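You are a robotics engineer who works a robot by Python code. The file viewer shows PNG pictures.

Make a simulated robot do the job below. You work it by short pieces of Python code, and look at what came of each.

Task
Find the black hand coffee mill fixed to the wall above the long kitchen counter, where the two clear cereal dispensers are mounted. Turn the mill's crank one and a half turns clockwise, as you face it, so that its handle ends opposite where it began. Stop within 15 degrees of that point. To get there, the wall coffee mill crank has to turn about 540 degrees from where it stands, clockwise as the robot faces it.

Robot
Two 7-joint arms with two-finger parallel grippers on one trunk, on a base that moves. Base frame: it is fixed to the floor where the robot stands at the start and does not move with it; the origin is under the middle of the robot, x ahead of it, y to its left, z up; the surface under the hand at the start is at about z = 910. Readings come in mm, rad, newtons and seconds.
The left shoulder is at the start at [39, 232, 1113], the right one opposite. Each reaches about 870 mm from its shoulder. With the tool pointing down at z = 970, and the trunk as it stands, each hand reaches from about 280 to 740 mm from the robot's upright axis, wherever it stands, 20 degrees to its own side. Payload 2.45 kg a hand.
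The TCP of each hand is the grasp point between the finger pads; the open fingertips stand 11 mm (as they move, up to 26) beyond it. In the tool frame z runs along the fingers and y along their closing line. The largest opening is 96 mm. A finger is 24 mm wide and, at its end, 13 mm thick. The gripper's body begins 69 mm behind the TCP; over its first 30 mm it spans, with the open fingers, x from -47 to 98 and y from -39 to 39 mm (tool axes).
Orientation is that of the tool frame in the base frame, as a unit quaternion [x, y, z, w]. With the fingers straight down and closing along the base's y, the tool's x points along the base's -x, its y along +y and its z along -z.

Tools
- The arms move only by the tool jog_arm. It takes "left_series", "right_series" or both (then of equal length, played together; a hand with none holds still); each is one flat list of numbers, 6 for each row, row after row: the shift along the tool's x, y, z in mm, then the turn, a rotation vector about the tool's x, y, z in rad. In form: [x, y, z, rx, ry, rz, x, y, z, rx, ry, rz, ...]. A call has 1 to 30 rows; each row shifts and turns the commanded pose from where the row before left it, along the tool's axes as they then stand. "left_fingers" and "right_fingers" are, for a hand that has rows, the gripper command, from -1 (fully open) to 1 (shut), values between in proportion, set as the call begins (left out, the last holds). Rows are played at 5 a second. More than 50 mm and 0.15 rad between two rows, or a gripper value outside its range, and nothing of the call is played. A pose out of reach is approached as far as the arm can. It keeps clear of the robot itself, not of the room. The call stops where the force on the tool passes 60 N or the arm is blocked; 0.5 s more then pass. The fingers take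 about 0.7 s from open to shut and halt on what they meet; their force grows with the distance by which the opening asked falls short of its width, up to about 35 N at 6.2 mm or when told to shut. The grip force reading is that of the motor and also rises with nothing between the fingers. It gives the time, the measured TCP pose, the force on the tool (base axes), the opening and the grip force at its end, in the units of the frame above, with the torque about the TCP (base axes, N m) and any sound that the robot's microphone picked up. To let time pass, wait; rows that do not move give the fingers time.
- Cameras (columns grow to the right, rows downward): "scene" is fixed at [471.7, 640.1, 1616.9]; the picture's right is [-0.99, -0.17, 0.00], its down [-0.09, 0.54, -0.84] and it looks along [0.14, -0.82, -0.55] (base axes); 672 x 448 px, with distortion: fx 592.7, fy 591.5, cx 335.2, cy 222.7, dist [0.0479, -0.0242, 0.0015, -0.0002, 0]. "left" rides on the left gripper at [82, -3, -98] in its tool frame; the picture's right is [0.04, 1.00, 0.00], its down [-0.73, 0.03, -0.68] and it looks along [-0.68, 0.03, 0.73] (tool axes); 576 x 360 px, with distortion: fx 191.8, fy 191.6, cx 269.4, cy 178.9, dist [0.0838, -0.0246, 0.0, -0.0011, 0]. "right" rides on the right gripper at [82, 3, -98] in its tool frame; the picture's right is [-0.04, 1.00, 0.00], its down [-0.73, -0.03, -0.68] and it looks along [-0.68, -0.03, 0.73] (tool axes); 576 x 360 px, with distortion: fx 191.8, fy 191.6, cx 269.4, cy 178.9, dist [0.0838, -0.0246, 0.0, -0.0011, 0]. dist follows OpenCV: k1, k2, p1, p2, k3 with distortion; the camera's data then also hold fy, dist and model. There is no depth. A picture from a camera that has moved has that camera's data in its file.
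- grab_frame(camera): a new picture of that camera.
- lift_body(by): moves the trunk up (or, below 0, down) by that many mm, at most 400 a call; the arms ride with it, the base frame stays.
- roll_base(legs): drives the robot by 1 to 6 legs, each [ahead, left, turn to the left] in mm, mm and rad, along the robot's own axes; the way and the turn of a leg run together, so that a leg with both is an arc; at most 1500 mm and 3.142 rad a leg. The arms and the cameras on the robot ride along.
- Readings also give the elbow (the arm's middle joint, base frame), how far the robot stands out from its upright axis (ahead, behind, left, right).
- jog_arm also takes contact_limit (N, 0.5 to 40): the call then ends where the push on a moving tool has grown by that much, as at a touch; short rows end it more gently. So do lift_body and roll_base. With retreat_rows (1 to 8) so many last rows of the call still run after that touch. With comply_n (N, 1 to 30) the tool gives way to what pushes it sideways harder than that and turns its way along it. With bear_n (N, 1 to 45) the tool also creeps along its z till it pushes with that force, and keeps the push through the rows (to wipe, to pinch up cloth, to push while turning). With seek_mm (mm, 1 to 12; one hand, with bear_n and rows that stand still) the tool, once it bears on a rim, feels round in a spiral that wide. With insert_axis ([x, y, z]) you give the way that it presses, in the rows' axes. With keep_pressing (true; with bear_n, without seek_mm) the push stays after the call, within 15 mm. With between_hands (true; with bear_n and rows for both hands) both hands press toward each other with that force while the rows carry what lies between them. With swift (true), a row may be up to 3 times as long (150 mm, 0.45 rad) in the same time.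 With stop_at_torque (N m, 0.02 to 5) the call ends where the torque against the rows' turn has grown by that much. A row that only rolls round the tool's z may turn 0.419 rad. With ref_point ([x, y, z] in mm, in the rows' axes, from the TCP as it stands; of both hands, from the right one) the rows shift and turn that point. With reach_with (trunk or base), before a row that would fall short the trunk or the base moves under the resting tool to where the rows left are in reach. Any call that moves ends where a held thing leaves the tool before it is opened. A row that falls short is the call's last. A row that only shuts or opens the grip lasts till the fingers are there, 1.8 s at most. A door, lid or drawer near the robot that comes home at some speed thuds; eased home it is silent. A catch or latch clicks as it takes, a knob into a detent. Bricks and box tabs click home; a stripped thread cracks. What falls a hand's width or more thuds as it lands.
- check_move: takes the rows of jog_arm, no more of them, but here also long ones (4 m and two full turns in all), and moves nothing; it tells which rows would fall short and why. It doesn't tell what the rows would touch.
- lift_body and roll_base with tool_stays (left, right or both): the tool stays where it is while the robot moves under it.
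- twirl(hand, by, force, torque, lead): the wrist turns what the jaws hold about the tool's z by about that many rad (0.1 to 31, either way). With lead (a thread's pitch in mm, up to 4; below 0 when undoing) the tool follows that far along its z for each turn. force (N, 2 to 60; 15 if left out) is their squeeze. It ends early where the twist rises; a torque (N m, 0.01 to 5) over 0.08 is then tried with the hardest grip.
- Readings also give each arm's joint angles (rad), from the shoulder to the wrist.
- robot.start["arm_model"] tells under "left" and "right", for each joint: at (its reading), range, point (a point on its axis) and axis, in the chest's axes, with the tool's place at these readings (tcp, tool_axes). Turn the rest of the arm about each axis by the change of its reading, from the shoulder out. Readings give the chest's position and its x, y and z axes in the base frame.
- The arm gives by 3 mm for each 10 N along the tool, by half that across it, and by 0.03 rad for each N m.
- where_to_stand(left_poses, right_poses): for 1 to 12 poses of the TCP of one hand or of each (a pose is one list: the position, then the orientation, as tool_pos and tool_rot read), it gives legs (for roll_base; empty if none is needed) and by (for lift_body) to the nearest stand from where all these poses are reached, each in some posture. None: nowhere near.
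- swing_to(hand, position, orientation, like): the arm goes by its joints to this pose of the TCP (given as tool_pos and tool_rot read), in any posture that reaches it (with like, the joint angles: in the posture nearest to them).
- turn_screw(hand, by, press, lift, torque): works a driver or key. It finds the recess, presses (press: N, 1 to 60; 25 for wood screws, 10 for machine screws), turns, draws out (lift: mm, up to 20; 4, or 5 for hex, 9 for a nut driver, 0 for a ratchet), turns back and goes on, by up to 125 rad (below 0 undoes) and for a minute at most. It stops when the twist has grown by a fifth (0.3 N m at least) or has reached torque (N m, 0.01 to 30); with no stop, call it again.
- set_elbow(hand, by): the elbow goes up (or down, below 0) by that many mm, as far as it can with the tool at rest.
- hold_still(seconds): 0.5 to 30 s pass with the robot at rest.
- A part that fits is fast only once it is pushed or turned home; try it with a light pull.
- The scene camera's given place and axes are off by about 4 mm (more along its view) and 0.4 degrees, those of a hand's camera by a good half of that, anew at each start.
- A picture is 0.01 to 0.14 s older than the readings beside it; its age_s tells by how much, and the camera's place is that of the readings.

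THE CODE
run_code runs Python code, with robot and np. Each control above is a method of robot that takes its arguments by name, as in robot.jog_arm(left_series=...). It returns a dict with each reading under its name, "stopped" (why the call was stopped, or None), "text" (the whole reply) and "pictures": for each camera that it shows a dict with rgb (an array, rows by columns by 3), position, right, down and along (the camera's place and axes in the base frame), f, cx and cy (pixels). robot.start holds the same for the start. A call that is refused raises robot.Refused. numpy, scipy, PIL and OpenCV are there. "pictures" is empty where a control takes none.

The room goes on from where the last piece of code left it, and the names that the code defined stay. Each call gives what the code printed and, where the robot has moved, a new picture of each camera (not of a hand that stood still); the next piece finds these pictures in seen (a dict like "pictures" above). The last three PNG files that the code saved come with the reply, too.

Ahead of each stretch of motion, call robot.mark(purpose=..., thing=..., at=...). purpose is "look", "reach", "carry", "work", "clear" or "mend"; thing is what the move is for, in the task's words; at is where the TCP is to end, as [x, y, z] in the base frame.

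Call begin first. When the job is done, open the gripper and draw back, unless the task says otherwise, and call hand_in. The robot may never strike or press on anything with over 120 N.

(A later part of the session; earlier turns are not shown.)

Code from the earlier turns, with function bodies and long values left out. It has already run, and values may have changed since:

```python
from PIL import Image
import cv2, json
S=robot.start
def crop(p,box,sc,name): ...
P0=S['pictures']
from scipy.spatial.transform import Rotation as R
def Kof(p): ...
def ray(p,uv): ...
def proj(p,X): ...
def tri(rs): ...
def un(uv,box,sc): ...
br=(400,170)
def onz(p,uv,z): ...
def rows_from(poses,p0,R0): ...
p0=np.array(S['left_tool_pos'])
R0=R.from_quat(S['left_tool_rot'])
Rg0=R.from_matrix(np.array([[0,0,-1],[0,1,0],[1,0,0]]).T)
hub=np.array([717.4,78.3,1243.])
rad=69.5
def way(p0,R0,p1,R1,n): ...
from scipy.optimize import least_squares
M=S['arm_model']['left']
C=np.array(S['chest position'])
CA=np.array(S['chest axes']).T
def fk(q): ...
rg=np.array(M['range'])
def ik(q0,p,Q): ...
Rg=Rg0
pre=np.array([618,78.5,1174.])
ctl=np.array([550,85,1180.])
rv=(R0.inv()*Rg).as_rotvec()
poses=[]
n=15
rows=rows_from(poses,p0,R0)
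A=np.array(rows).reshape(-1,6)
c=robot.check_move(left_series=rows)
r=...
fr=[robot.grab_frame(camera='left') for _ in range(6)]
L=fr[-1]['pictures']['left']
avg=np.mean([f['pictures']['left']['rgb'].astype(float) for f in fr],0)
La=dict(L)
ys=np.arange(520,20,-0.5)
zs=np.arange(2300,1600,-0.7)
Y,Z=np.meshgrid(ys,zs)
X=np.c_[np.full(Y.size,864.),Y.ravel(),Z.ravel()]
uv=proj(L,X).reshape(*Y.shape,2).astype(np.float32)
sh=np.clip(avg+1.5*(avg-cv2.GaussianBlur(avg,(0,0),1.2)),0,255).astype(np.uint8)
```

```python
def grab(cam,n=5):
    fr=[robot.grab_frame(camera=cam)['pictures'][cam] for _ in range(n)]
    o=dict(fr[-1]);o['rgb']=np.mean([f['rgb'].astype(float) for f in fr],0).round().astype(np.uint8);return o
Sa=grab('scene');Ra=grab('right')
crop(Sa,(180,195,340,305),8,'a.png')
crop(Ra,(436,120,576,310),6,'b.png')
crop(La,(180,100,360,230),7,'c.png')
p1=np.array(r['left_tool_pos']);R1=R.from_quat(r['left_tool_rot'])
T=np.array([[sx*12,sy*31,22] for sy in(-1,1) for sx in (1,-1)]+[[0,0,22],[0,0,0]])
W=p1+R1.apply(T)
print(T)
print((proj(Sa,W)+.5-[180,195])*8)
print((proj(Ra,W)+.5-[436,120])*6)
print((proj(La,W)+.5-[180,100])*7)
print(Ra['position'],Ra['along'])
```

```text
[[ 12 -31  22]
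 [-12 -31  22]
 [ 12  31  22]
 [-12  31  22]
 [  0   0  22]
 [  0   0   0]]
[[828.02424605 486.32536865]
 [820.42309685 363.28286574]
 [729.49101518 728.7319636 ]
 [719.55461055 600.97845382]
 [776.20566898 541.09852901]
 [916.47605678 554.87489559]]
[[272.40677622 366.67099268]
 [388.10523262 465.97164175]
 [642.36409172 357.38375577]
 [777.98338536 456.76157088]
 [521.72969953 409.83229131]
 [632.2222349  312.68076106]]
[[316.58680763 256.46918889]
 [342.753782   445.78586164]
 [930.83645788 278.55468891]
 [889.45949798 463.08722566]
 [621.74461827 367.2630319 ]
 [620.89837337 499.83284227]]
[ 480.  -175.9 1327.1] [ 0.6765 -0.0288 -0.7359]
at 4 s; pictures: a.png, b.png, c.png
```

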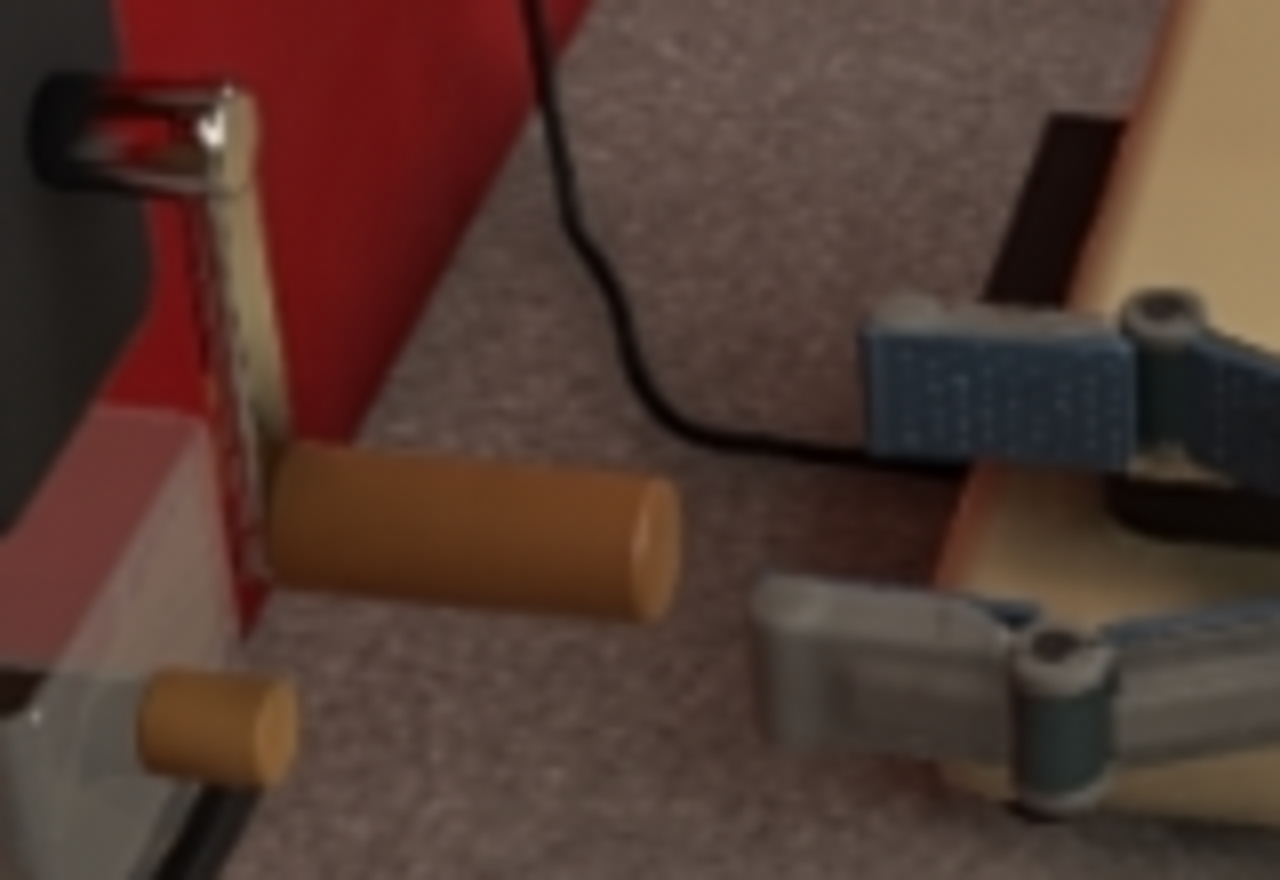

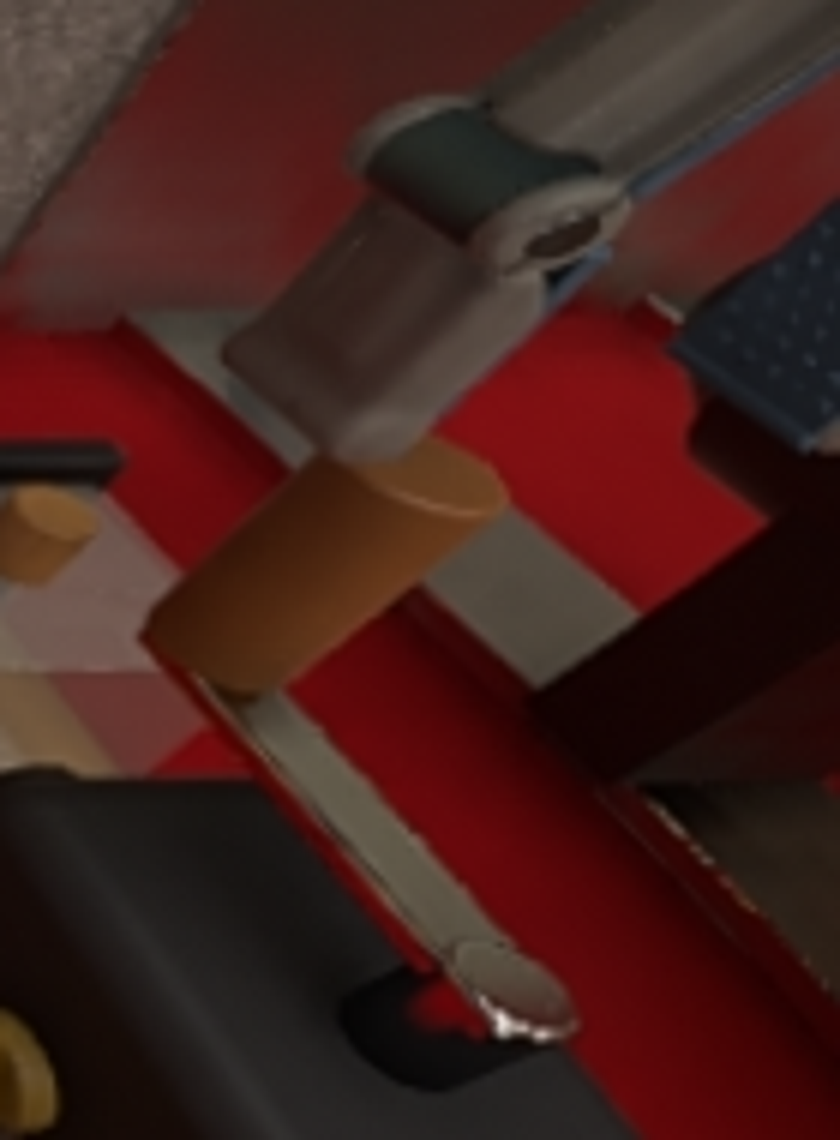

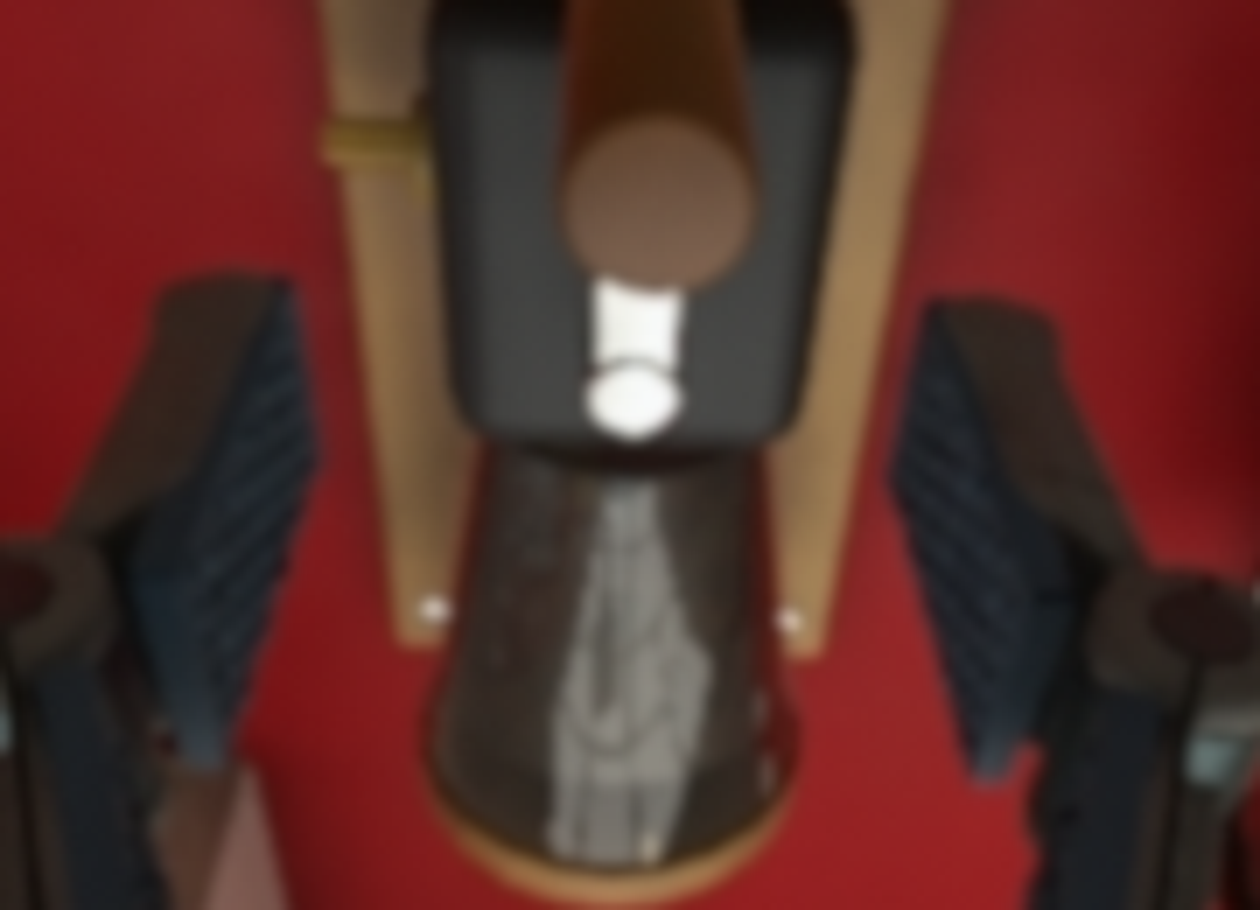

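```python
pT=np.array([617.5,78.3,1176.3])
def adj(p,x):
    o=dict(p);Q=R.from_rotvec(x[3:6]);o['position']=p['position']+x[:3]
    for k in('right','down','along'):o[k]=Q.apply(p[k])
    return o
s=lambda uv:un(uv,(180,195),8);rr=lambda uv:un(uv,(436,120),6);l=lambda uv:un(uv,(180,100),7);l2=lambda uv:un(uv,(220,20),7)
obs=[(0,'t--',s((872,334))),(0,'t+-',s((878,456))),(0,'t-+',s((768,573))),(0,'h--',s((1163,307))),(0,'h-+',s((1053,647))),
(1,'t++',rr((672,345))),(1,'t-+',rr((805,445))),(1,'h--',rr((562,237))),
(2,'t+-',l((292,278))),(2,'t--',l((319,460))),(2,'t++',l((925,303))),(2,'t-+',l((888,478))),(2,'h++',l((1200,618))),
(0,'hub',s((238,138))),(1,'hub',rr((510,985))),(2,'hub',l2((353,960))),
(0,'end',s((657,549))),(1,'end',un((636,168),br,6)),(2,'end',l2((379,763))),
(0,'knob',s((277,732))),(1,'knob',un((270,208),br,6)),(2,'knob',l2((387,183)))]
def pt(n,x):
    if n=='hub':return x[18:21]
    if n=='end':return x[21:24]
    if n=='knob':return x[24:27]
    sx=1 if n[1]=='+' else -1;sy=1 if n[2]=='+' else -1
    v=[sx*x[27],sy*x[28],x[29]] if n[0]=='t' else [sx*x[30],sy*x[31],x[32]]
    return pT+R1.apply(v)
def res(x):
    cs=[adj(Sa,x[:6]),adj(Ra,x[6:12]),adj(La,x[12:18])]
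    o=[(proj(cs[c],pt(n,x))[0]-uv)/0.5 for c,n,uv in obs]
    return np.r_[np.ravel(o),x[:3]/4,x[3:6]/.006,x[6:9]/2.5,x[9:12]/.004,x[12:15]/2.5,x[15:18]/.004,(x[27]-11.8)/.4,(x[28]-31)/.4,(x[29]-20)/2]
x0=np.r_[np.zeros(18),hub,658,78,1174,724,78,1129,12,31,20,15,45,-25]
sol=least_squares(res,x0,x_scale='jac');x=sol.x;sd=np.sqrt(np.diag(np.linalg.inv(sol.jac.T@sol.jac)))
np.set_printoptions(suppress=True,linewidth=150)
print(x[:18].reshape(-1,3).round(3));print(x[18:].reshape(-1,3).round(1));print(sd[18:].reshape(-1,3).round(1));print(sol.fun.round(1))
XC=x.copy()
```

```text
[[ 0.724  3.982 -2.394]
 [ 0.003 -0.003  0.003]
 [ 1.401  1.506 -2.622]
 [-0.002 -0.002  0.001]
 [ 0.118  1.585 -1.182]
 [-0.001  0.002 -0.001]]
[[ 721.    83.7 1238.8]
 [ 662.4   83.6 1168.9]
 [ 728.5   83.5 1124.4]
 [  11.6   31.5   18.8]
 [  12.9   44.2  -26.3]]
[[1.6 0.5 0.5]
 [1.5 0.4 0.4]
 [1.7 0.5 0.5]
 [0.2 0.2 1.4]
 [0.4 0.4 1.3]]
[-0.6 -0.  -0.4 -0.9  0.5  0.1  0.5  0.1  0.2  0.6 -0.4  0.3 -0.3 -0.7  0.1  0.1  0.3 -0.   0.5  0.5  0.5 -0.4 -0.4  0.8 -0.1 -0.4 -0.1 -0.2  0.2
 -0.2 -0.2 -0.3 -0.4  0.7  0.1 -0.  -0.4  0.3  0.3 -0.3  0.7  0.7 -0.2 -0.6  0.2  1.  -0.6  0.6 -0.5  0.4  0.6  0.6 -1.  -0.5 -0.5  0.3  0.   0.6
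 -0.5 -0.3  0.5 -0.3 -0.6  1.2 -0.6]
at 4 s; pictures: none, as the robot has not moved
```

```python
hub=XC[18:21].copy();rad=70.0
g=np.array([684,83.6,1168.9]);d=g-pT
poses=[(pT+d*np.array([a,b,b]),Rg) for a,b in [(.15,.3),(.42,.7),(.7,.95),(.9,1),(1,1)]]
robot.mark(purpose='reach',thing='wall coffee mill crank handle',at=g.tolist())
r=robot.jog_arm(left_series=rows_from(poses,pT,Rg))
def show(r): print(r['stopped'],{k:r[k] for k in ('t','left_tool_pos','left_tool_rot','left_contact_force','left_ft_torque','left_finger_gap','left_grip_force','left_joint angles','left_elbow')})
show(r)
if r['stopped'] is None and np.linalg.norm(r['left_contact_force'])<4 and np.linalg.norm(np.array(r['left_tool_pos'])-g)<3.5:
    r=robot.jog_arm(left_series=[0]*6,left_fingers=1);print(r['text'])
```

```text
None {'t': 5.6, 'left_tool_pos': [682.1, 84.0, 1169.2], 'left_tool_rot': [0.0, 0.708, 0.002, 0.706], 'left_contact_force': [-0.4, -0.6, 0.1], 'left_ft_torque': [-0.02, 0.01, -0.03], 'left_finger_gap': 62.0, 'left_grip_force': 0.0, 'left_joint angles': [2.302, 0.367, -2.217, 1.794, -2.803, 1.154, -1.086], 'left_elbow': [314.3, 333.3, 1295.0]}
t: 6.3
left_tool_pos: [680.9, 83.4, 1170.4]
left_tool_rot: [0.0, 0.708, 0.002, 0.706]
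left_contact_force: [0.3, 0.0, -0.4]
left_mean force: [-0.24, -0.4, 0.09]
left_ft_torque: [-0.01, -0.03, -0.25]
left_finger_gap: 23.6
left_grip_force: 34.7
left_joint angles: [2.304, 0.37, -2.217, 1.796, -2.801, 1.152, -1.089]
left_elbow: [313.5, 335.2, 1296.5]
right_tool_pos: [562.9, -180.6, 1228.0]
right_tool_rot: [0.0, 1.0, 0.0, -0.001]
right_contact_force: [-0.5, 0.4, -0.2]
right_mean force: [0.04, 0.25, -0.1]
right_ft_torque: [0.0, -0.02, 0.0]
right_finger_gap: 96.1
right_grip_force: 0.0
right_joint angles: [2.243, 0.377, -1.611, 0.969, -1.206, 2.011, -2.48]
right_elbow: [317.6, -330.5, 1294.2]
left joints allow a turn about the tool's z of: [2.269, -4.189]
trunk travel left (down, up): [-282.0, 285.0]
robot x, y, heading: [-0.1, 1.2, -0.0]
stands out: [708.0, 276.0, 407.0, 400.0]
chest position: [25.7, -0.9, 1116.3]
chest axes: [[0.9953, 0.0, -0.0967], [0.0, 1.0, 0.0004], [0.0967, -0.0004, 0.9953]]
at 6 s; pictures: scene, left
```

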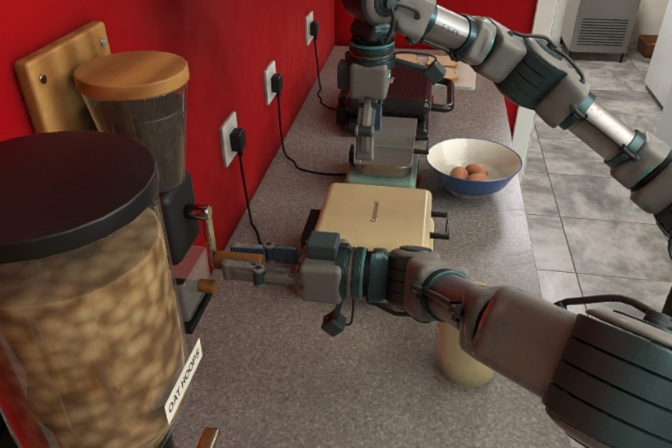

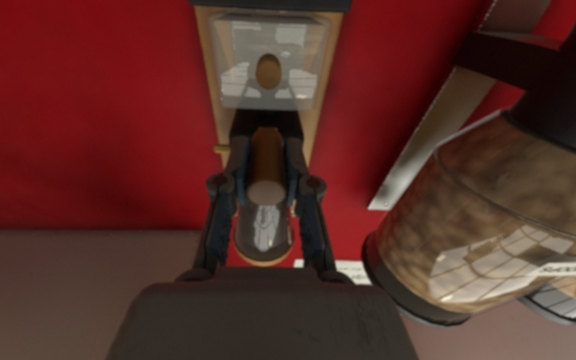

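```python
def cp(deg):
    t=np.radians(deg);return g+np.array([0,rad*np.sin(t),rad*(1-np.cos(t))])
def arc(a,angs,**kw):
    return robot.jog_arm(left_series=rows_from([(cp(t),Rg) for t in angs],cp(a),Rg),**kw)
robot.mark(purpose='work',thing='wall coffee mill crank',at=cp(540).tolist())
r=arc(0,[4,11,20,30,40,50,60,70,80,90]);show(r);print(cp(90));print([l for l in r['text'].split('\n') if 'sound' in l or 'heard' in l])
```

```text
None {'t': 8.8, 'left_tool_pos': [682.2, 152.3, 1233.7], 'left_tool_rot': [0.006, 0.712, 0.003, 0.702], 'left_contact_force': [-3.6, -2.2, -9.1], 'left_ft_torque': [0.31, 0.25, -0.04], 'left_finger_gap': 23.3, 'left_grip_force': 35.0, 'left_joint angles': [2.424, 0.559, -2.204, 1.815, -2.73, 0.984, -1.257], 'left_elbow': [271.1, 393.4, 1309.0]}
[ 684.   153.6 1238.9]
[]
at 9 s; pictures: scene, left
```

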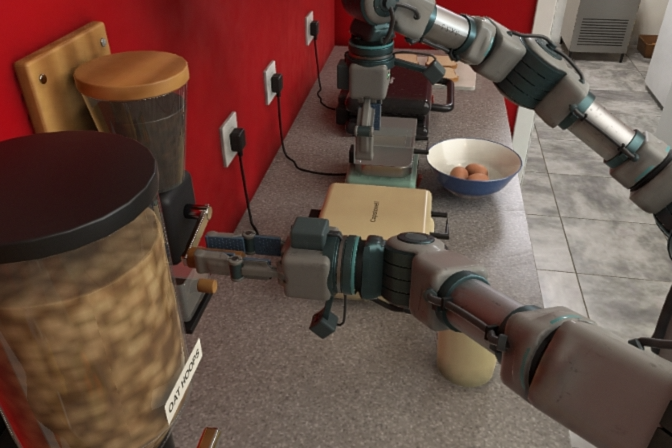

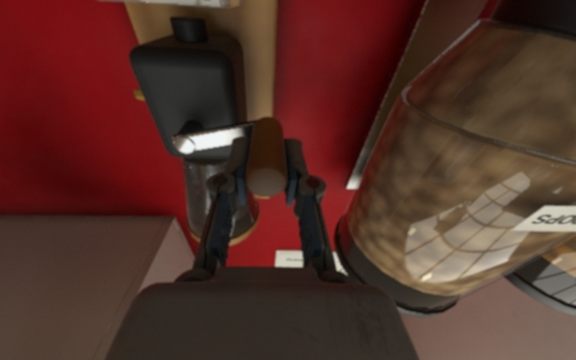

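```python
Lb=grab('left');Sb=grab('scene');Rb=grab('right')
crop(Lb,(160,100,340,230),6,'a.png')
crop(Sb,(160,190,300,300),8,'b.png')
crop(Rb,(456,160,576,320),7,'c.png')
print(Lb['position'])
```

```text
[ 582.9  151.3 1152.6]
at 9 s; pictures: a.png, b.png, c.png
```

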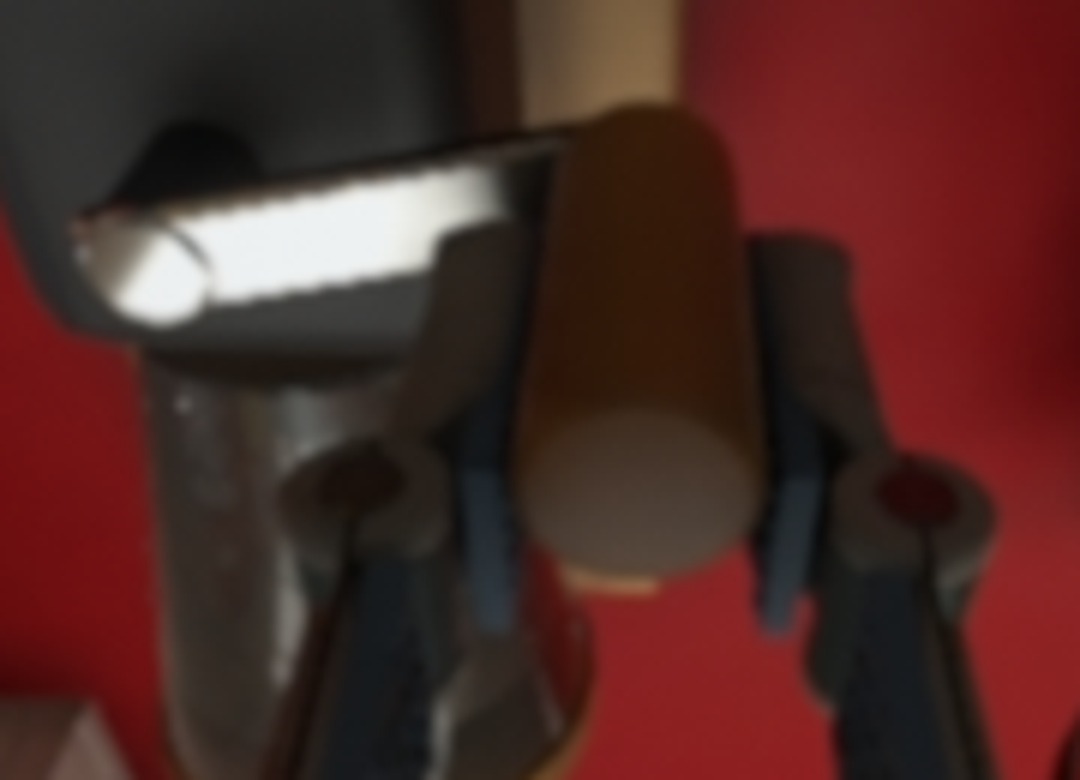

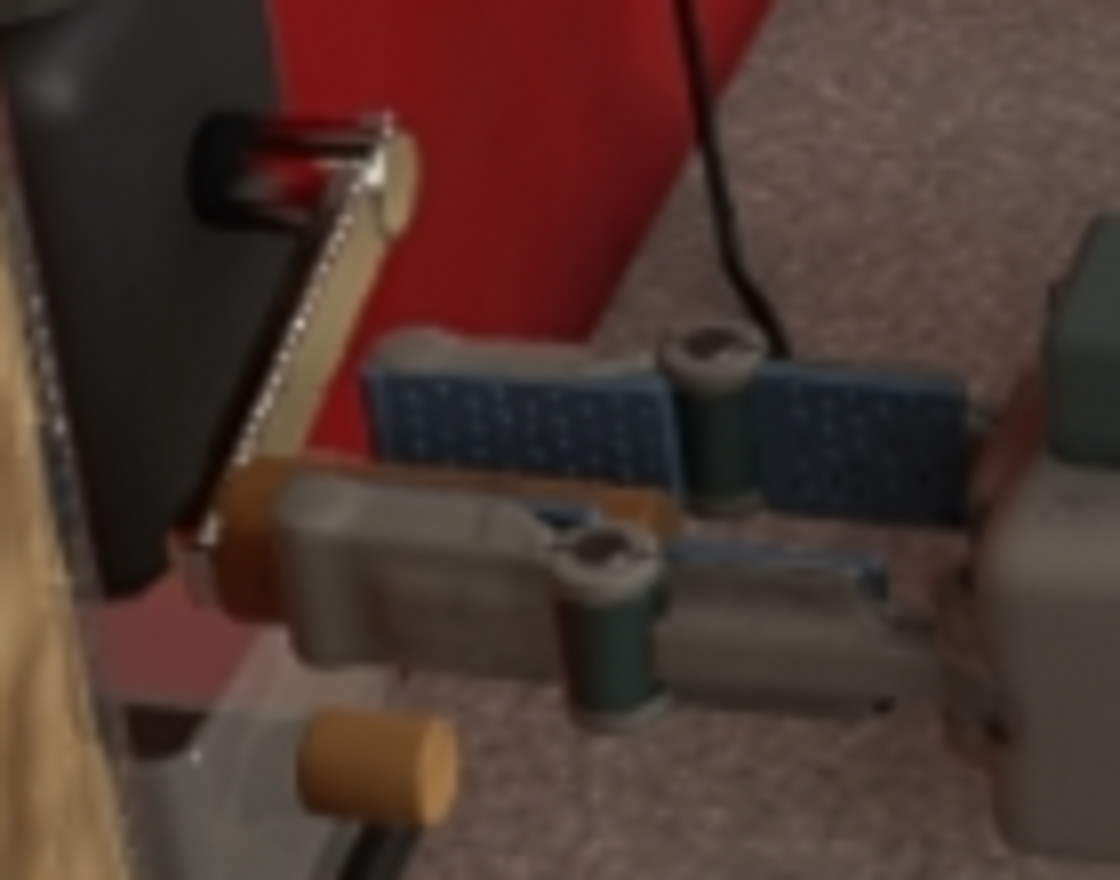

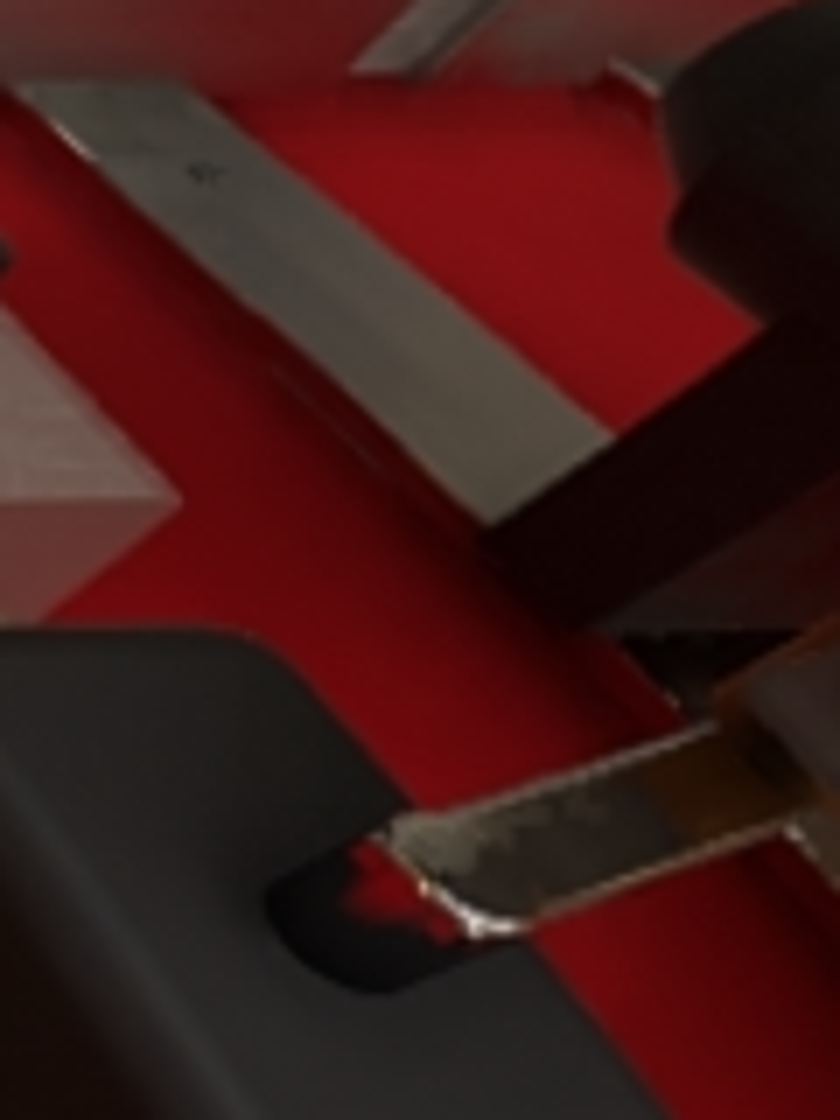

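```python
def onx(p,uv,x):
    o,d=ray(p,uv); return (o+d*(x-o[0])/d[0])
def ang(X): return np.degrees(np.arctan2(X[1]-hub[1],-(X[2]-hub[2])))%360,np.hypot(X[1]-hub[1],X[2]-hub[2])
E=onx(adj(Lb,XC[12:18]),un((641,492),(160,100),6),662.4);print(E,ang(E),'hub',onx(adj(Lb,XC[12:18]),un((146,268),(160,100),6),721))
def Rr(psi): return Rg*R.from_rotvec([0,0,np.radians(psi)])
for D1,back in [(95,-245),(100,-250),(110,-240),(110,-250),(120,-220),(100,-260)]:
    poses=[(cp(90+t),Rr(t)) for t in np.linspace(0,D1,7)[1:]]
    th=80+D1
    poses+=[(cp(th),Rr(t)) for t in np.linspace(D1,back,9)[1:]]
    poses+=[(cp(th+t),Rr(back+t)) for t in np.linspace(0,240,13)[1:]]
    print(D1,back,robot.check_move(left_series=rows_from(poses,cp(90),Rg))['text'])
q=np.array(r['left_joint angles'])
for t in np.linspace(0,120,13):
    q=ik(q,cp(90+t),Rr(t));print(t,q.round(2),fk(q)[2][3].round())
```

```text
[ 662.4         152.83815064 1224.46110409] (np.float64(78.25409595651945), np.float64(70.66772013612145)) hub [ 721.           84.56954433 1238.89831659]
95 -245 every row is in reach
100 -250 every row is in reach
110 -240 every row is in reach
110 -250 every row is in reach
120 -220 every row is in reach
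100 -260 every row is in reach
0.0 [ 2.41  0.55 -2.2   1.78 -2.74  0.97 -1.25] [ 276.  391. 1306.]
10.0 [ 2.47  0.52 -2.26  1.77 -2.7   0.94 -1.39] [ 268.  381. 1323.]
20.0 [ 2.53  0.47 -2.31  1.75 -2.67  0.9  -1.53] [ 260.  369. 1339.]
30.0 [ 2.58  0.42 -2.37  1.73 -2.63  0.87 -1.66] [ 252.  354. 1354.]
40.0 [ 2.63  0.37 -2.42  1.71 -2.59  0.83 -1.79] [ 245.  337. 1368.]
50.0 [ 2.67  0.31 -2.48  1.69 -2.55  0.79 -1.92] [ 237.  318. 1381.]
60.0 [ 2.71  0.24 -2.53  1.67 -2.52  0.76 -2.05] [ 230.  296. 1392.]
70.0 [ 2.73  0.18 -2.57  1.64 -2.48  0.73 -2.19] [ 225.  277. 1399.]
80.0 [ 2.74  0.14 -2.57  1.62 -2.45  0.72 -2.36] [ 225.  265. 1401.]
90.0 [ 2.74  0.11 -2.57  1.61 -2.42  0.72 -2.54] [ 225.  254. 1402.]
100.0 [ 2.74  0.08 -2.57  1.59 -2.4   0.73 -2.71] [ 226.  242. 1402.]
110.0 [ 2.73  0.04 -2.57  1.58 -2.38  0.73 -2.87] [ 227.  231. 1401.]
120.0 [ 2.72  0.02 -2.57  1.58 -2.4   0.75 -3.  ] [ 230.  222. 1399.]
at 9 s; pictures: scene
```

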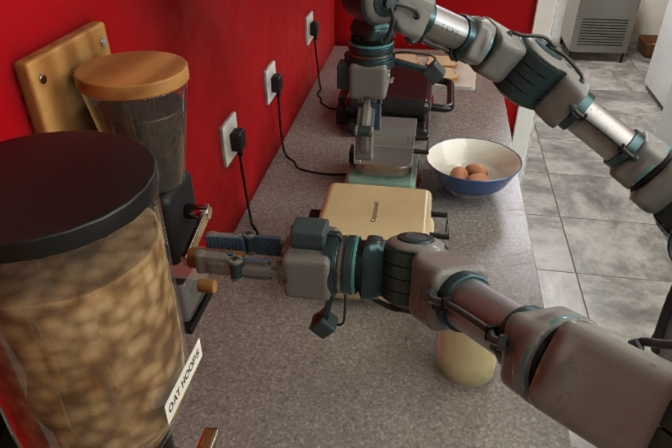

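```python
ts=[3,9,17,25,33,41,49,57,65,73,81,89,96,101,103]
poses=[(cp(90+t),Rr(t+2.0)) for t in ts]
rows=rows_from(poses,cp(90),Rg)
c=robot.check_move(left_series=rows);print(c['text'])
if 'every row is in reach' in c['text']:
    robot.mark(purpose='work',thing='wall coffee mill crank',at=poses[-1][0].tolist())
    r=robot.jog_arm(left_series=rows);show(r);cur=poses[-1];print(cur[0])
    print([l for l in r['text'].split('\n') if 'allow' in l or 'sound' in l])
    Lb=grab('left');Sb=grab('scene')
    crop(Lb,(180,100,360,230),6,'a.png')
    crop(Sb,(160,130,300,240),8,'b.png')
```

```text
every row is in reach
None {'t': 12.2, 'left_tool_pos': [682.9, 71.3, 1308.0], 'left_tool_rot': [0.564, 0.434, 0.559, 0.426], 'left_contact_force': [-4.1, 3.3, -8.8], 'left_ft_torque': [-0.1, 0.39, 0.17], 'left_finger_gap': 23.3, 'left_grip_force': 34.6, 'left_joint angles': [2.676, 0.185, -2.405, 1.611, -2.395, 0.836, -2.964], 'left_elbow': [240.1, 275.9, 1391.2]}
[ 684.           67.8534262  1307.10590453]
["left joints allow a turn about the tool's z of: [0.175, -6.283]"]
at 12 s; pictures: scene, left, a.png, b.png
```

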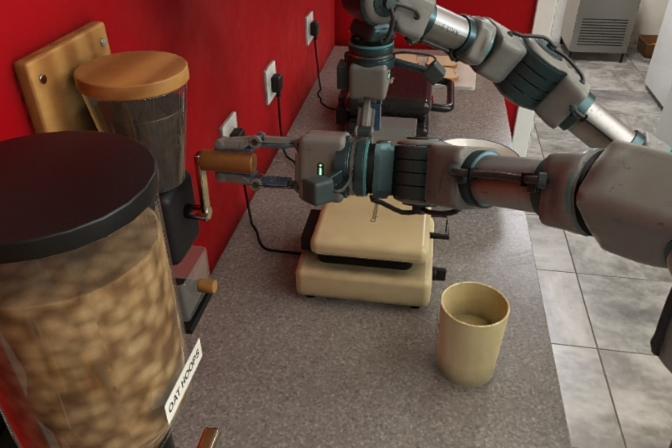

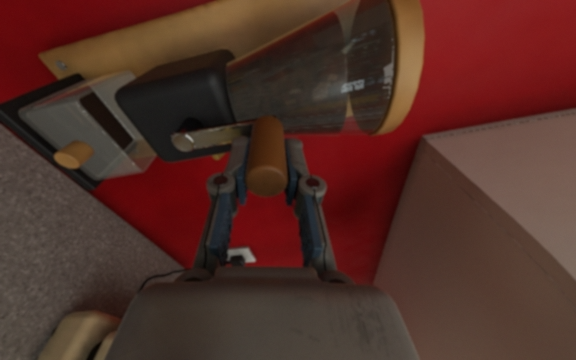

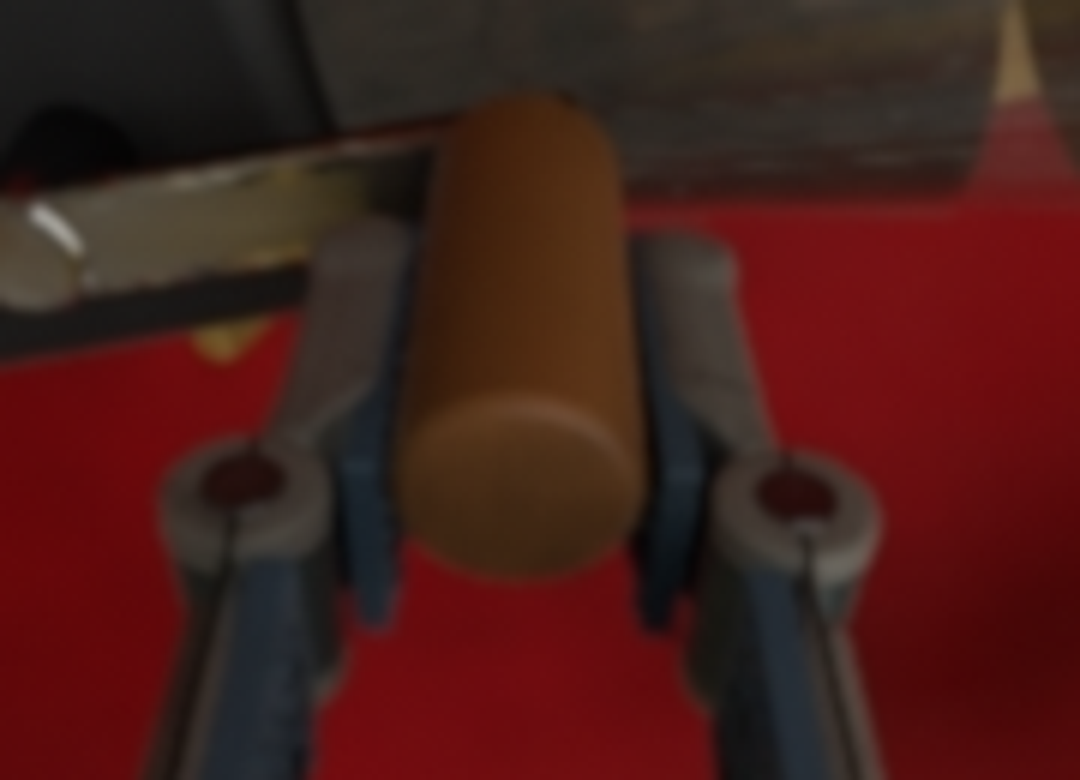

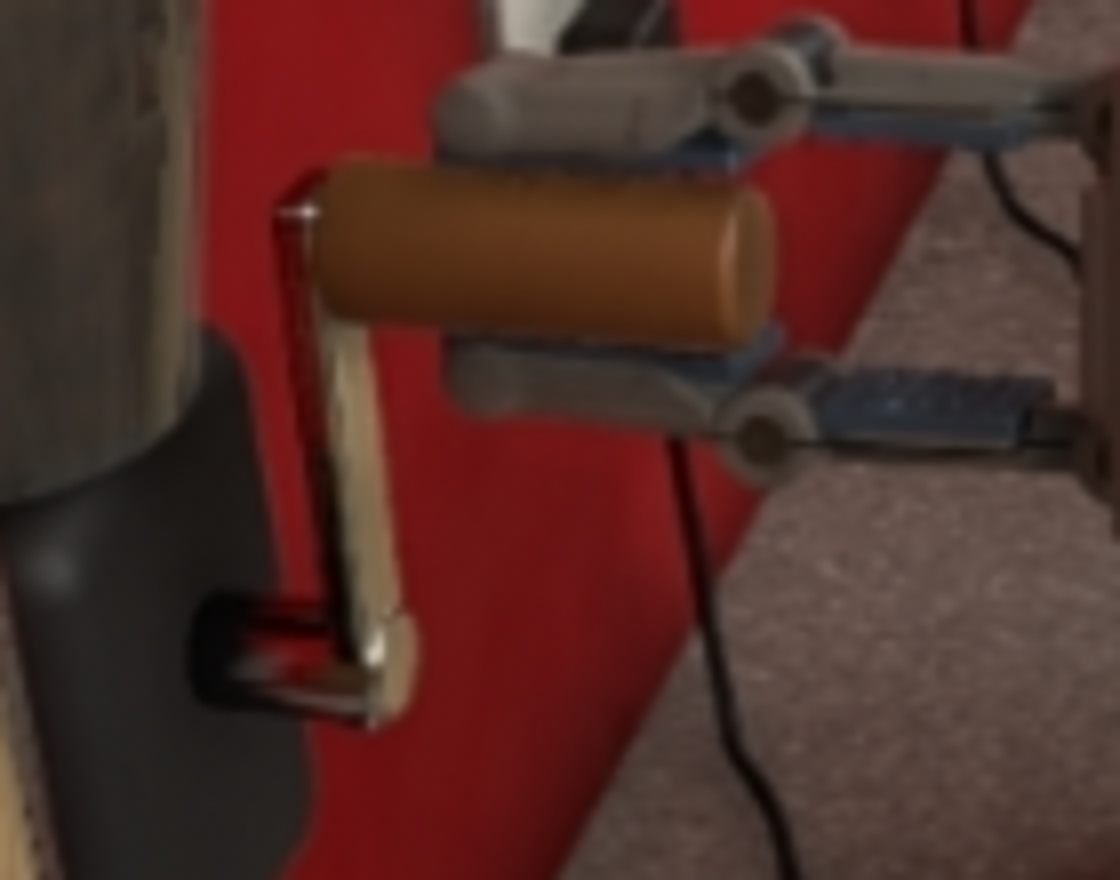

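```python
E=onx(adj(Lb,np.zeros(6)),un((521,489),(180,100),6),662.4);print(E,ang(E))
E2=onx(adj(Sb,XC[:6]),un((747,266),(160,130),8),662.4);print(E2,ang(E2))
def adjL(p):
    Q=R.from_matrix(np.array([p['right'],p['down'],p['along']]).T@np.array([La['right'],La['down'],La['along']]))
    return adj(p,np.r_[Q.apply(XC[12:15]),Q.apply(XC[15:18])])
E3=onx(adjL(Lb),un((521,489),(180,100),6),662.4);print(E3,ang(E3))
for back in (-235,-243,-250):
    q=np.array(r['left_joint angles'])
    for t in np.linspace(105,back,30): q=ik(q,cp(182),Rr(t))
    print(back,q.round(2),fk(q)[2][3].round())
    for t in np.arange(10,361,10):
        q=ik(q,cp(182+t),Rr(back+t*(107-back)/360))
        if t%60==0: print('  ',t,q.round(2),fk(q)[2][3].round(),'cam',(cp(182+t)+Rr(back+t*(107-back)/360).apply([115,0,-110])).round())
```

```text
[ 662.4          78.84882344 1308.53820774] (np.float64(183.9411774879261), np.float64(69.85635195314732))
[ 662.4          81.9640613  1308.17059192] (np.float64(181.39332467597083), np.float64(69.34403860866077))
[ 662.4          79.98957526 1310.47443098] (np.float64(182.92565008864477), np.float64(71.72085509161428))
-235 [ 1.78  0.4  -1.14  1.6  -2.86  1.3   2.04] [ 363.  340. 1163.]
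   60 [ 1.96  0.32 -1.5   1.57 -2.81  1.28  1.37] [ 360.  311. 1212.] cam [ 574.   18. 1387.]
   120 [ 2.1   0.32 -1.88  1.65 -2.8   1.24  0.73] [ 347.  311. 1246.] cam [ 574.  -74. 1261.]
   180 [ 2.32  0.34 -2.27  1.77 -2.8   1.12  0.08] [ 313.  325. 1300.] cam [ 574.  -17. 1119.]
   240 [ 2.58  0.31 -2.57  1.81 -2.79  0.92 -0.69] [ 262.  323. 1359.] cam [ 574.  131. 1092.]
   300 [ 2.7   0.29 -2.57  1.73 -2.63  0.78 -1.8 ] [ 233.  314. 1386.] cam [ 574.  231. 1202.]
   360 [ 2.74  0.1  -2.57  1.6  -2.42  0.72 -2.83] [ 225.  251. 1402.] cam [ 574.  191. 1342.]
-243 [ 1.78  0.4  -1.14  1.6  -2.86  1.3   2.18] [ 363.  340. 1163.]
   60 [ 1.96  0.32 -1.51  1.57 -2.81  1.28  1.49] [ 359.  311. 1214.] cam [ 574.   31. 1386.]
   120 [ 2.11  0.31 -1.89  1.65 -2.79  1.23  0.84] [ 346.  310. 1249.] cam [ 574.  -68. 1270.]
   180 [ 2.34  0.33 -2.29  1.77 -2.8   1.11  0.18] [ 312.  322. 1304.] cam [ 574.  -21. 1126.]
   240 [ 2.58  0.31 -2.57  1.81 -2.79  0.92 -0.64] [ 262.  323. 1359.] cam [ 574.  126. 1093.]
   300 [ 2.7   0.29 -2.57  1.73 -2.63  0.78 -1.78] [ 233.  314. 1386.] cam [ 574.  229. 1200.]
   360 [ 2.74  0.1  -2.57  1.6  -2.42  0.72 -2.83] [ 225.  251. 1402.] cam [ 574.  191. 1342.]
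-250 [ 1.78  0.4  -1.14  1.6  -2.86  1.3   2.31] [ 363.  340. 1163.]
   60 [ 1.97  0.32 -1.51  1.57 -2.8   1.28  1.6 ] [ 359.  312. 1215.] cam [ 574.   43. 1385.]
   120 [ 2.12  0.31 -1.9   1.65 -2.78  1.23  0.93] [ 345.  309. 1252.] cam [ 574.  -63. 1277.]
   180 [ 2.35  0.32 -2.31  1.77 -2.79  1.11  0.26] [ 310.  318. 1308.] cam [ 574.  -23. 1132.]
   240 [ 2.58  0.31 -2.57  1.81 -2.79  0.92 -0.6 ] [ 262.  323. 1359.] cam [ 574.  121. 1094.]
   300 [ 2.7   0.29 -2.57  1.73 -2.63  0.78 -1.76] [ 233.  314. 1386.] cam [ 574.  228. 1198.]
   360 [ 2.74  0.1  -2.57  1.6  -2.42  0.72 -2.83] [ 225.  251. 1402.] cam [ 574.  191. 1342.]
at 12 s; pictures: none, as the robot has not moved
```

```python
th=182.5;back=-250.
pc=cp(th)+[0,0,-0.5]
poses=[cur,(cur[0]+(pc-cur[0])*0.55,Rr(100)),(pc,Rr(92))]
poses+=[(pc,Rr(t)) for t in [76]+list(np.linspace(76,back+10,15)[1:])+[back]]
rows=rows_from(poses,*cur);rows=[0. if abs(v)<1e-9 else v for v in rows]
print(np.abs(np.array(rows).reshape(-1,6)).max(0))
c=robot.check_move(left_series=rows);print(c['text'])
if 'every row is in reach' in c['text']:
    robot.mark(purpose='reach',thing='wall coffee mill crank handle',at=pc.tolist())
    r=robot.jog_arm(left_series=rows,left_fingers=0.12);show(r);cur=poses[-1];print(cur[0])
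    print([l for l in r['text'].split('\n') if 'allow' in l or 'sound' in l])
    print(np.degrees((cur[1].inv()*R.from_quat(r['left_tool_rot'])).as_rotvec()))
    Lb=grab('left');Sb=grab('scene')
    crop(Lb,(180,100,360,230),6,'a.png')
    crop(Sb,(160,130,300,240),8,'b.png')
```

```text
[6.91811928 1.15478017 0.         0.         0.         0.39394575]
every row is in reach
None {'t': 17.5, 'left_tool_pos': [683.2, 81.3, 1308.4], 'left_tool_rot': [0.581, 0.404, 0.579, 0.404], 'left_contact_force': [0.7, 0.5, 0.0], 'left_ft_torque': [0.02, -0.01, 0.0], 'left_finger_gap': 42.0, 'left_grip_force': 0.1, 'left_joint angles': [1.799, 0.403, -1.136, 1.621, -2.847, 1.314, 2.299], 'left_elbow': [363.2, 337.5, 1165.1]}
[ 684.           80.54664288 1308.33337551]
["left joints allow a turn about the tool's z of: [6.283, -0.698]"]
[ 0.09298779 -0.13280032  0.2815861 ]
at 18 s; pictures: scene, left, a.png, b.png
```

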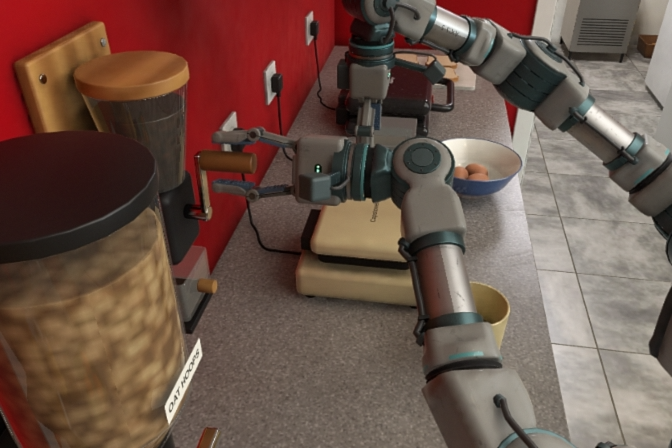

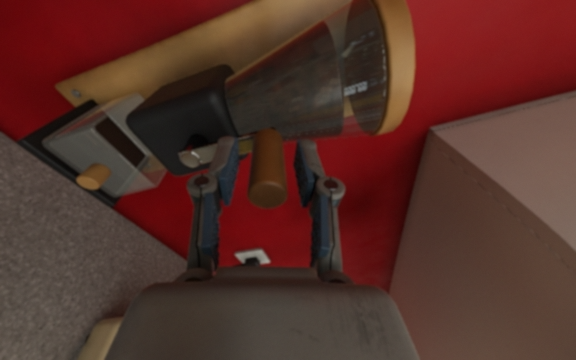

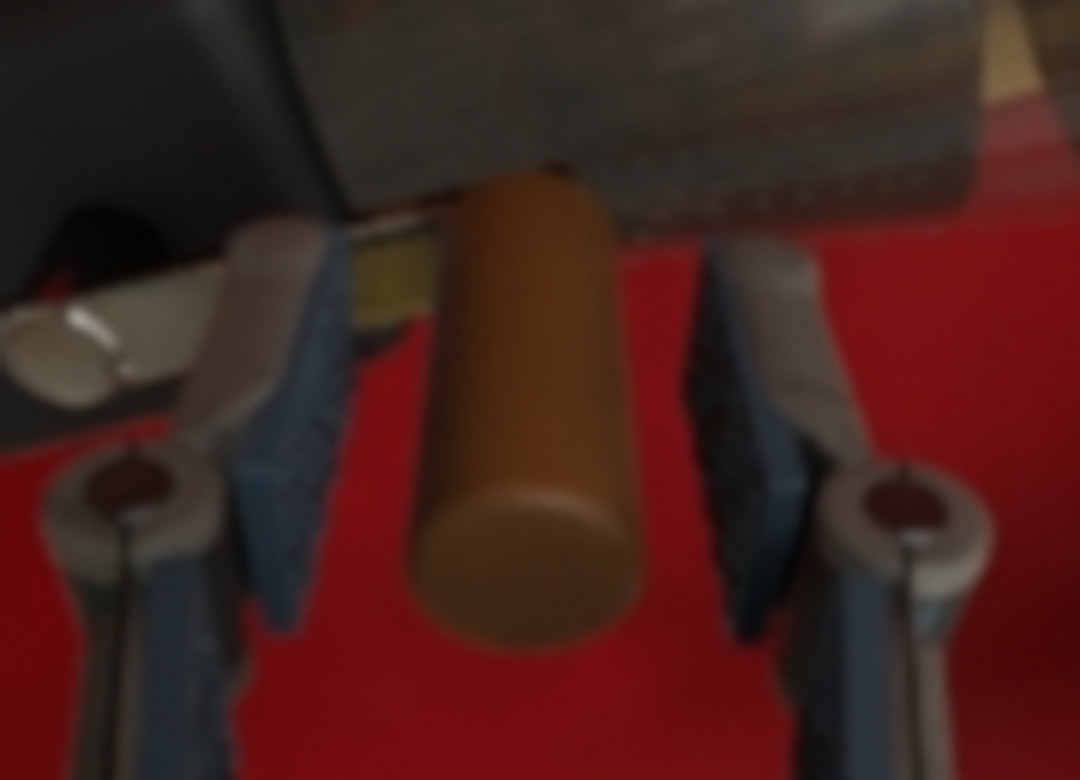

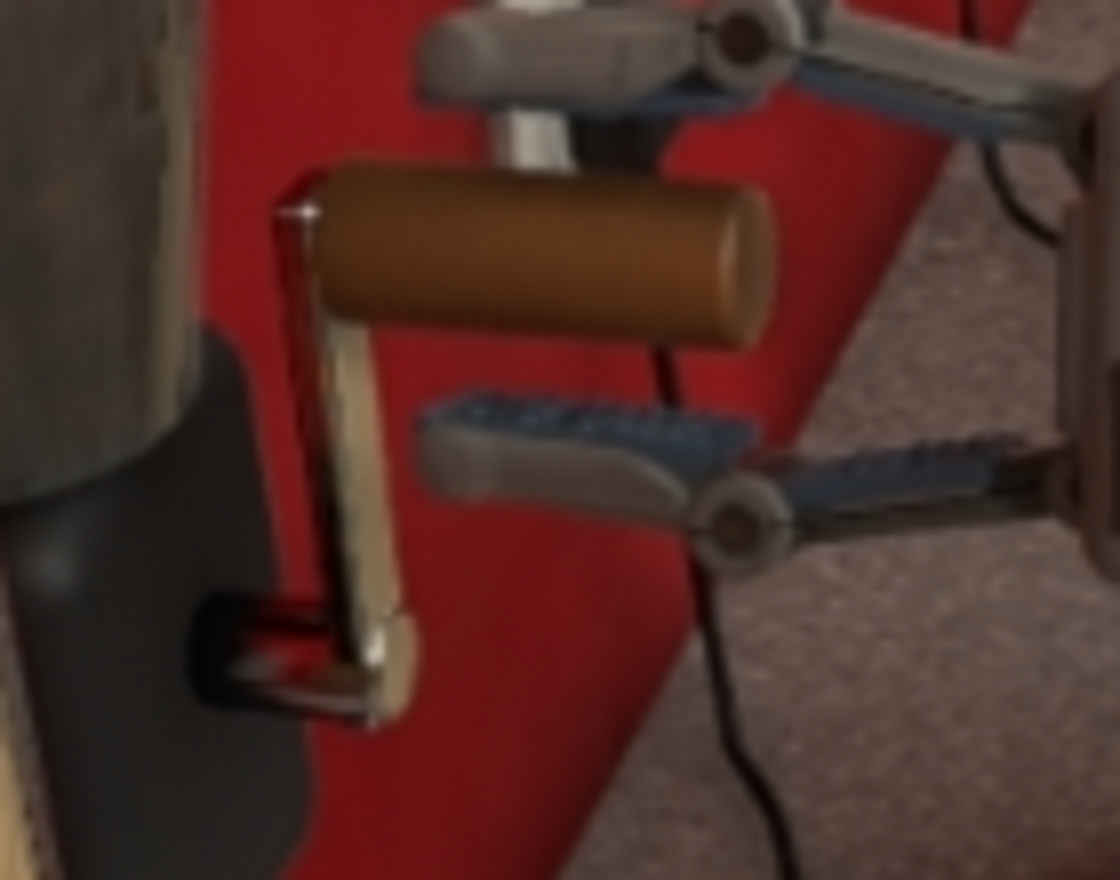

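```python
D=359.
def pose(t): return (cp(th+t)+[0,0,-0.5],Rr(back+t*357/D))
c=robot.check_move(left_series=rows_from([pose(t) for t in np.linspace(0,D,31)[1:]],*cur));print(c['text'])
ts=[3]+list(np.linspace(9,D-9,42))+[D-3,D]
if 'every row is in reach' in c['text']:
    r=robot.jog_arm(left_series=[0]*6,left_fingers=1);show(r)
    robot.mark(purpose='work',thing='wall coffee mill crank',at=pose(D)[0].tolist())
    for k,part in enumerate((ts[:23],ts[23:])):
        if r['stopped'] or not 22<r['left_finger_gap']<25 or np.linalg.norm(r['left_contact_force'])>22: print('halt');break
        poses=[pose(t) for t in part]
        r=robot.jog_arm(left_series=rows_from(poses,*cur));cur=poses[-1];show(r);print(th+part[-1],cur[0])
        print([l for l in r['text'].split('\n') if 'allow' in l or 'sound' in l or 'short' in l or 'right_contact' in l])
        Sb=grab('scene',1 if k==0 else 5)
        crop(Sb,(160,130,300,300),6,'ab'[k]+'.png')
    Lb=grab('left');crop(Lb,(180,100,360,230),6,'c.png')
```

```text
every row is in reach
None {'t': 18.1, 'left_tool_pos': [682.1, 80.2, 1309.6], 'left_tool_rot': [0.581, 0.405, 0.578, 0.406], 'left_contact_force': [0.7, 0.8, 2.8], 'left_ft_torque': [-0.03, -0.12, -0.02], 'left_finger_gap': 23.6, 'left_grip_force': 34.8, 'left_joint angles': [1.798, 0.403, -1.134, 1.625, -2.847, 1.316, 2.3], 'left_elbow': [360.1, 341.0, 1165.0]}
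None {'t': 23.1, 'left_tool_pos': [682.1, 90.0, 1170.3], 'left_tool_rot': [-0.393, 0.588, -0.393, 0.588], 'left_contact_force': [0.4, -0.8, 2.4], 'left_ft_torque': [-0.17, -0.15, -0.15], 'left_finger_gap': 23.4, 'left_grip_force': 34.8, 'left_joint angles': [2.389, 0.335, -2.323, 1.806, -2.787, 1.107, 0.19], 'left_elbow': [302.9, 322.3, 1311.2]}
366.1585365853658 [ 684.           91.1095921  1168.80397981]
['right_contact_force: [-0.9, 0.8, 0.1]', "left joints allow a turn about the tool's z of: [3.316, -3.142]"]
None {'t': 27.8, 'left_tool_pos': [681.5, 84.2, 1310.0], 'left_tool_rot': [0.567, 0.421, 0.572, 0.418], 'left_contact_force': [-0.2, 1.9, 3.7], 'left_ft_torque': [0.0, 0.07, 0.19], 'left_finger_gap': 23.7, 'left_grip_force': 34.7, 'left_joint angles': [2.704, 0.195, -2.442, 1.621, -2.416, 0.812, -2.972], 'left_elbow': [232.1, 280.2, 1389.1]}
541.5 [ 684.           81.76761362 1308.37601275]
['right_contact_force: [0.1, 0.3, 0.4]', "left joints allow a turn about the tool's z of: [0.175, -6.283]"]
at 28 s; pictures: scene, left, a.png, b.png, c.png
```

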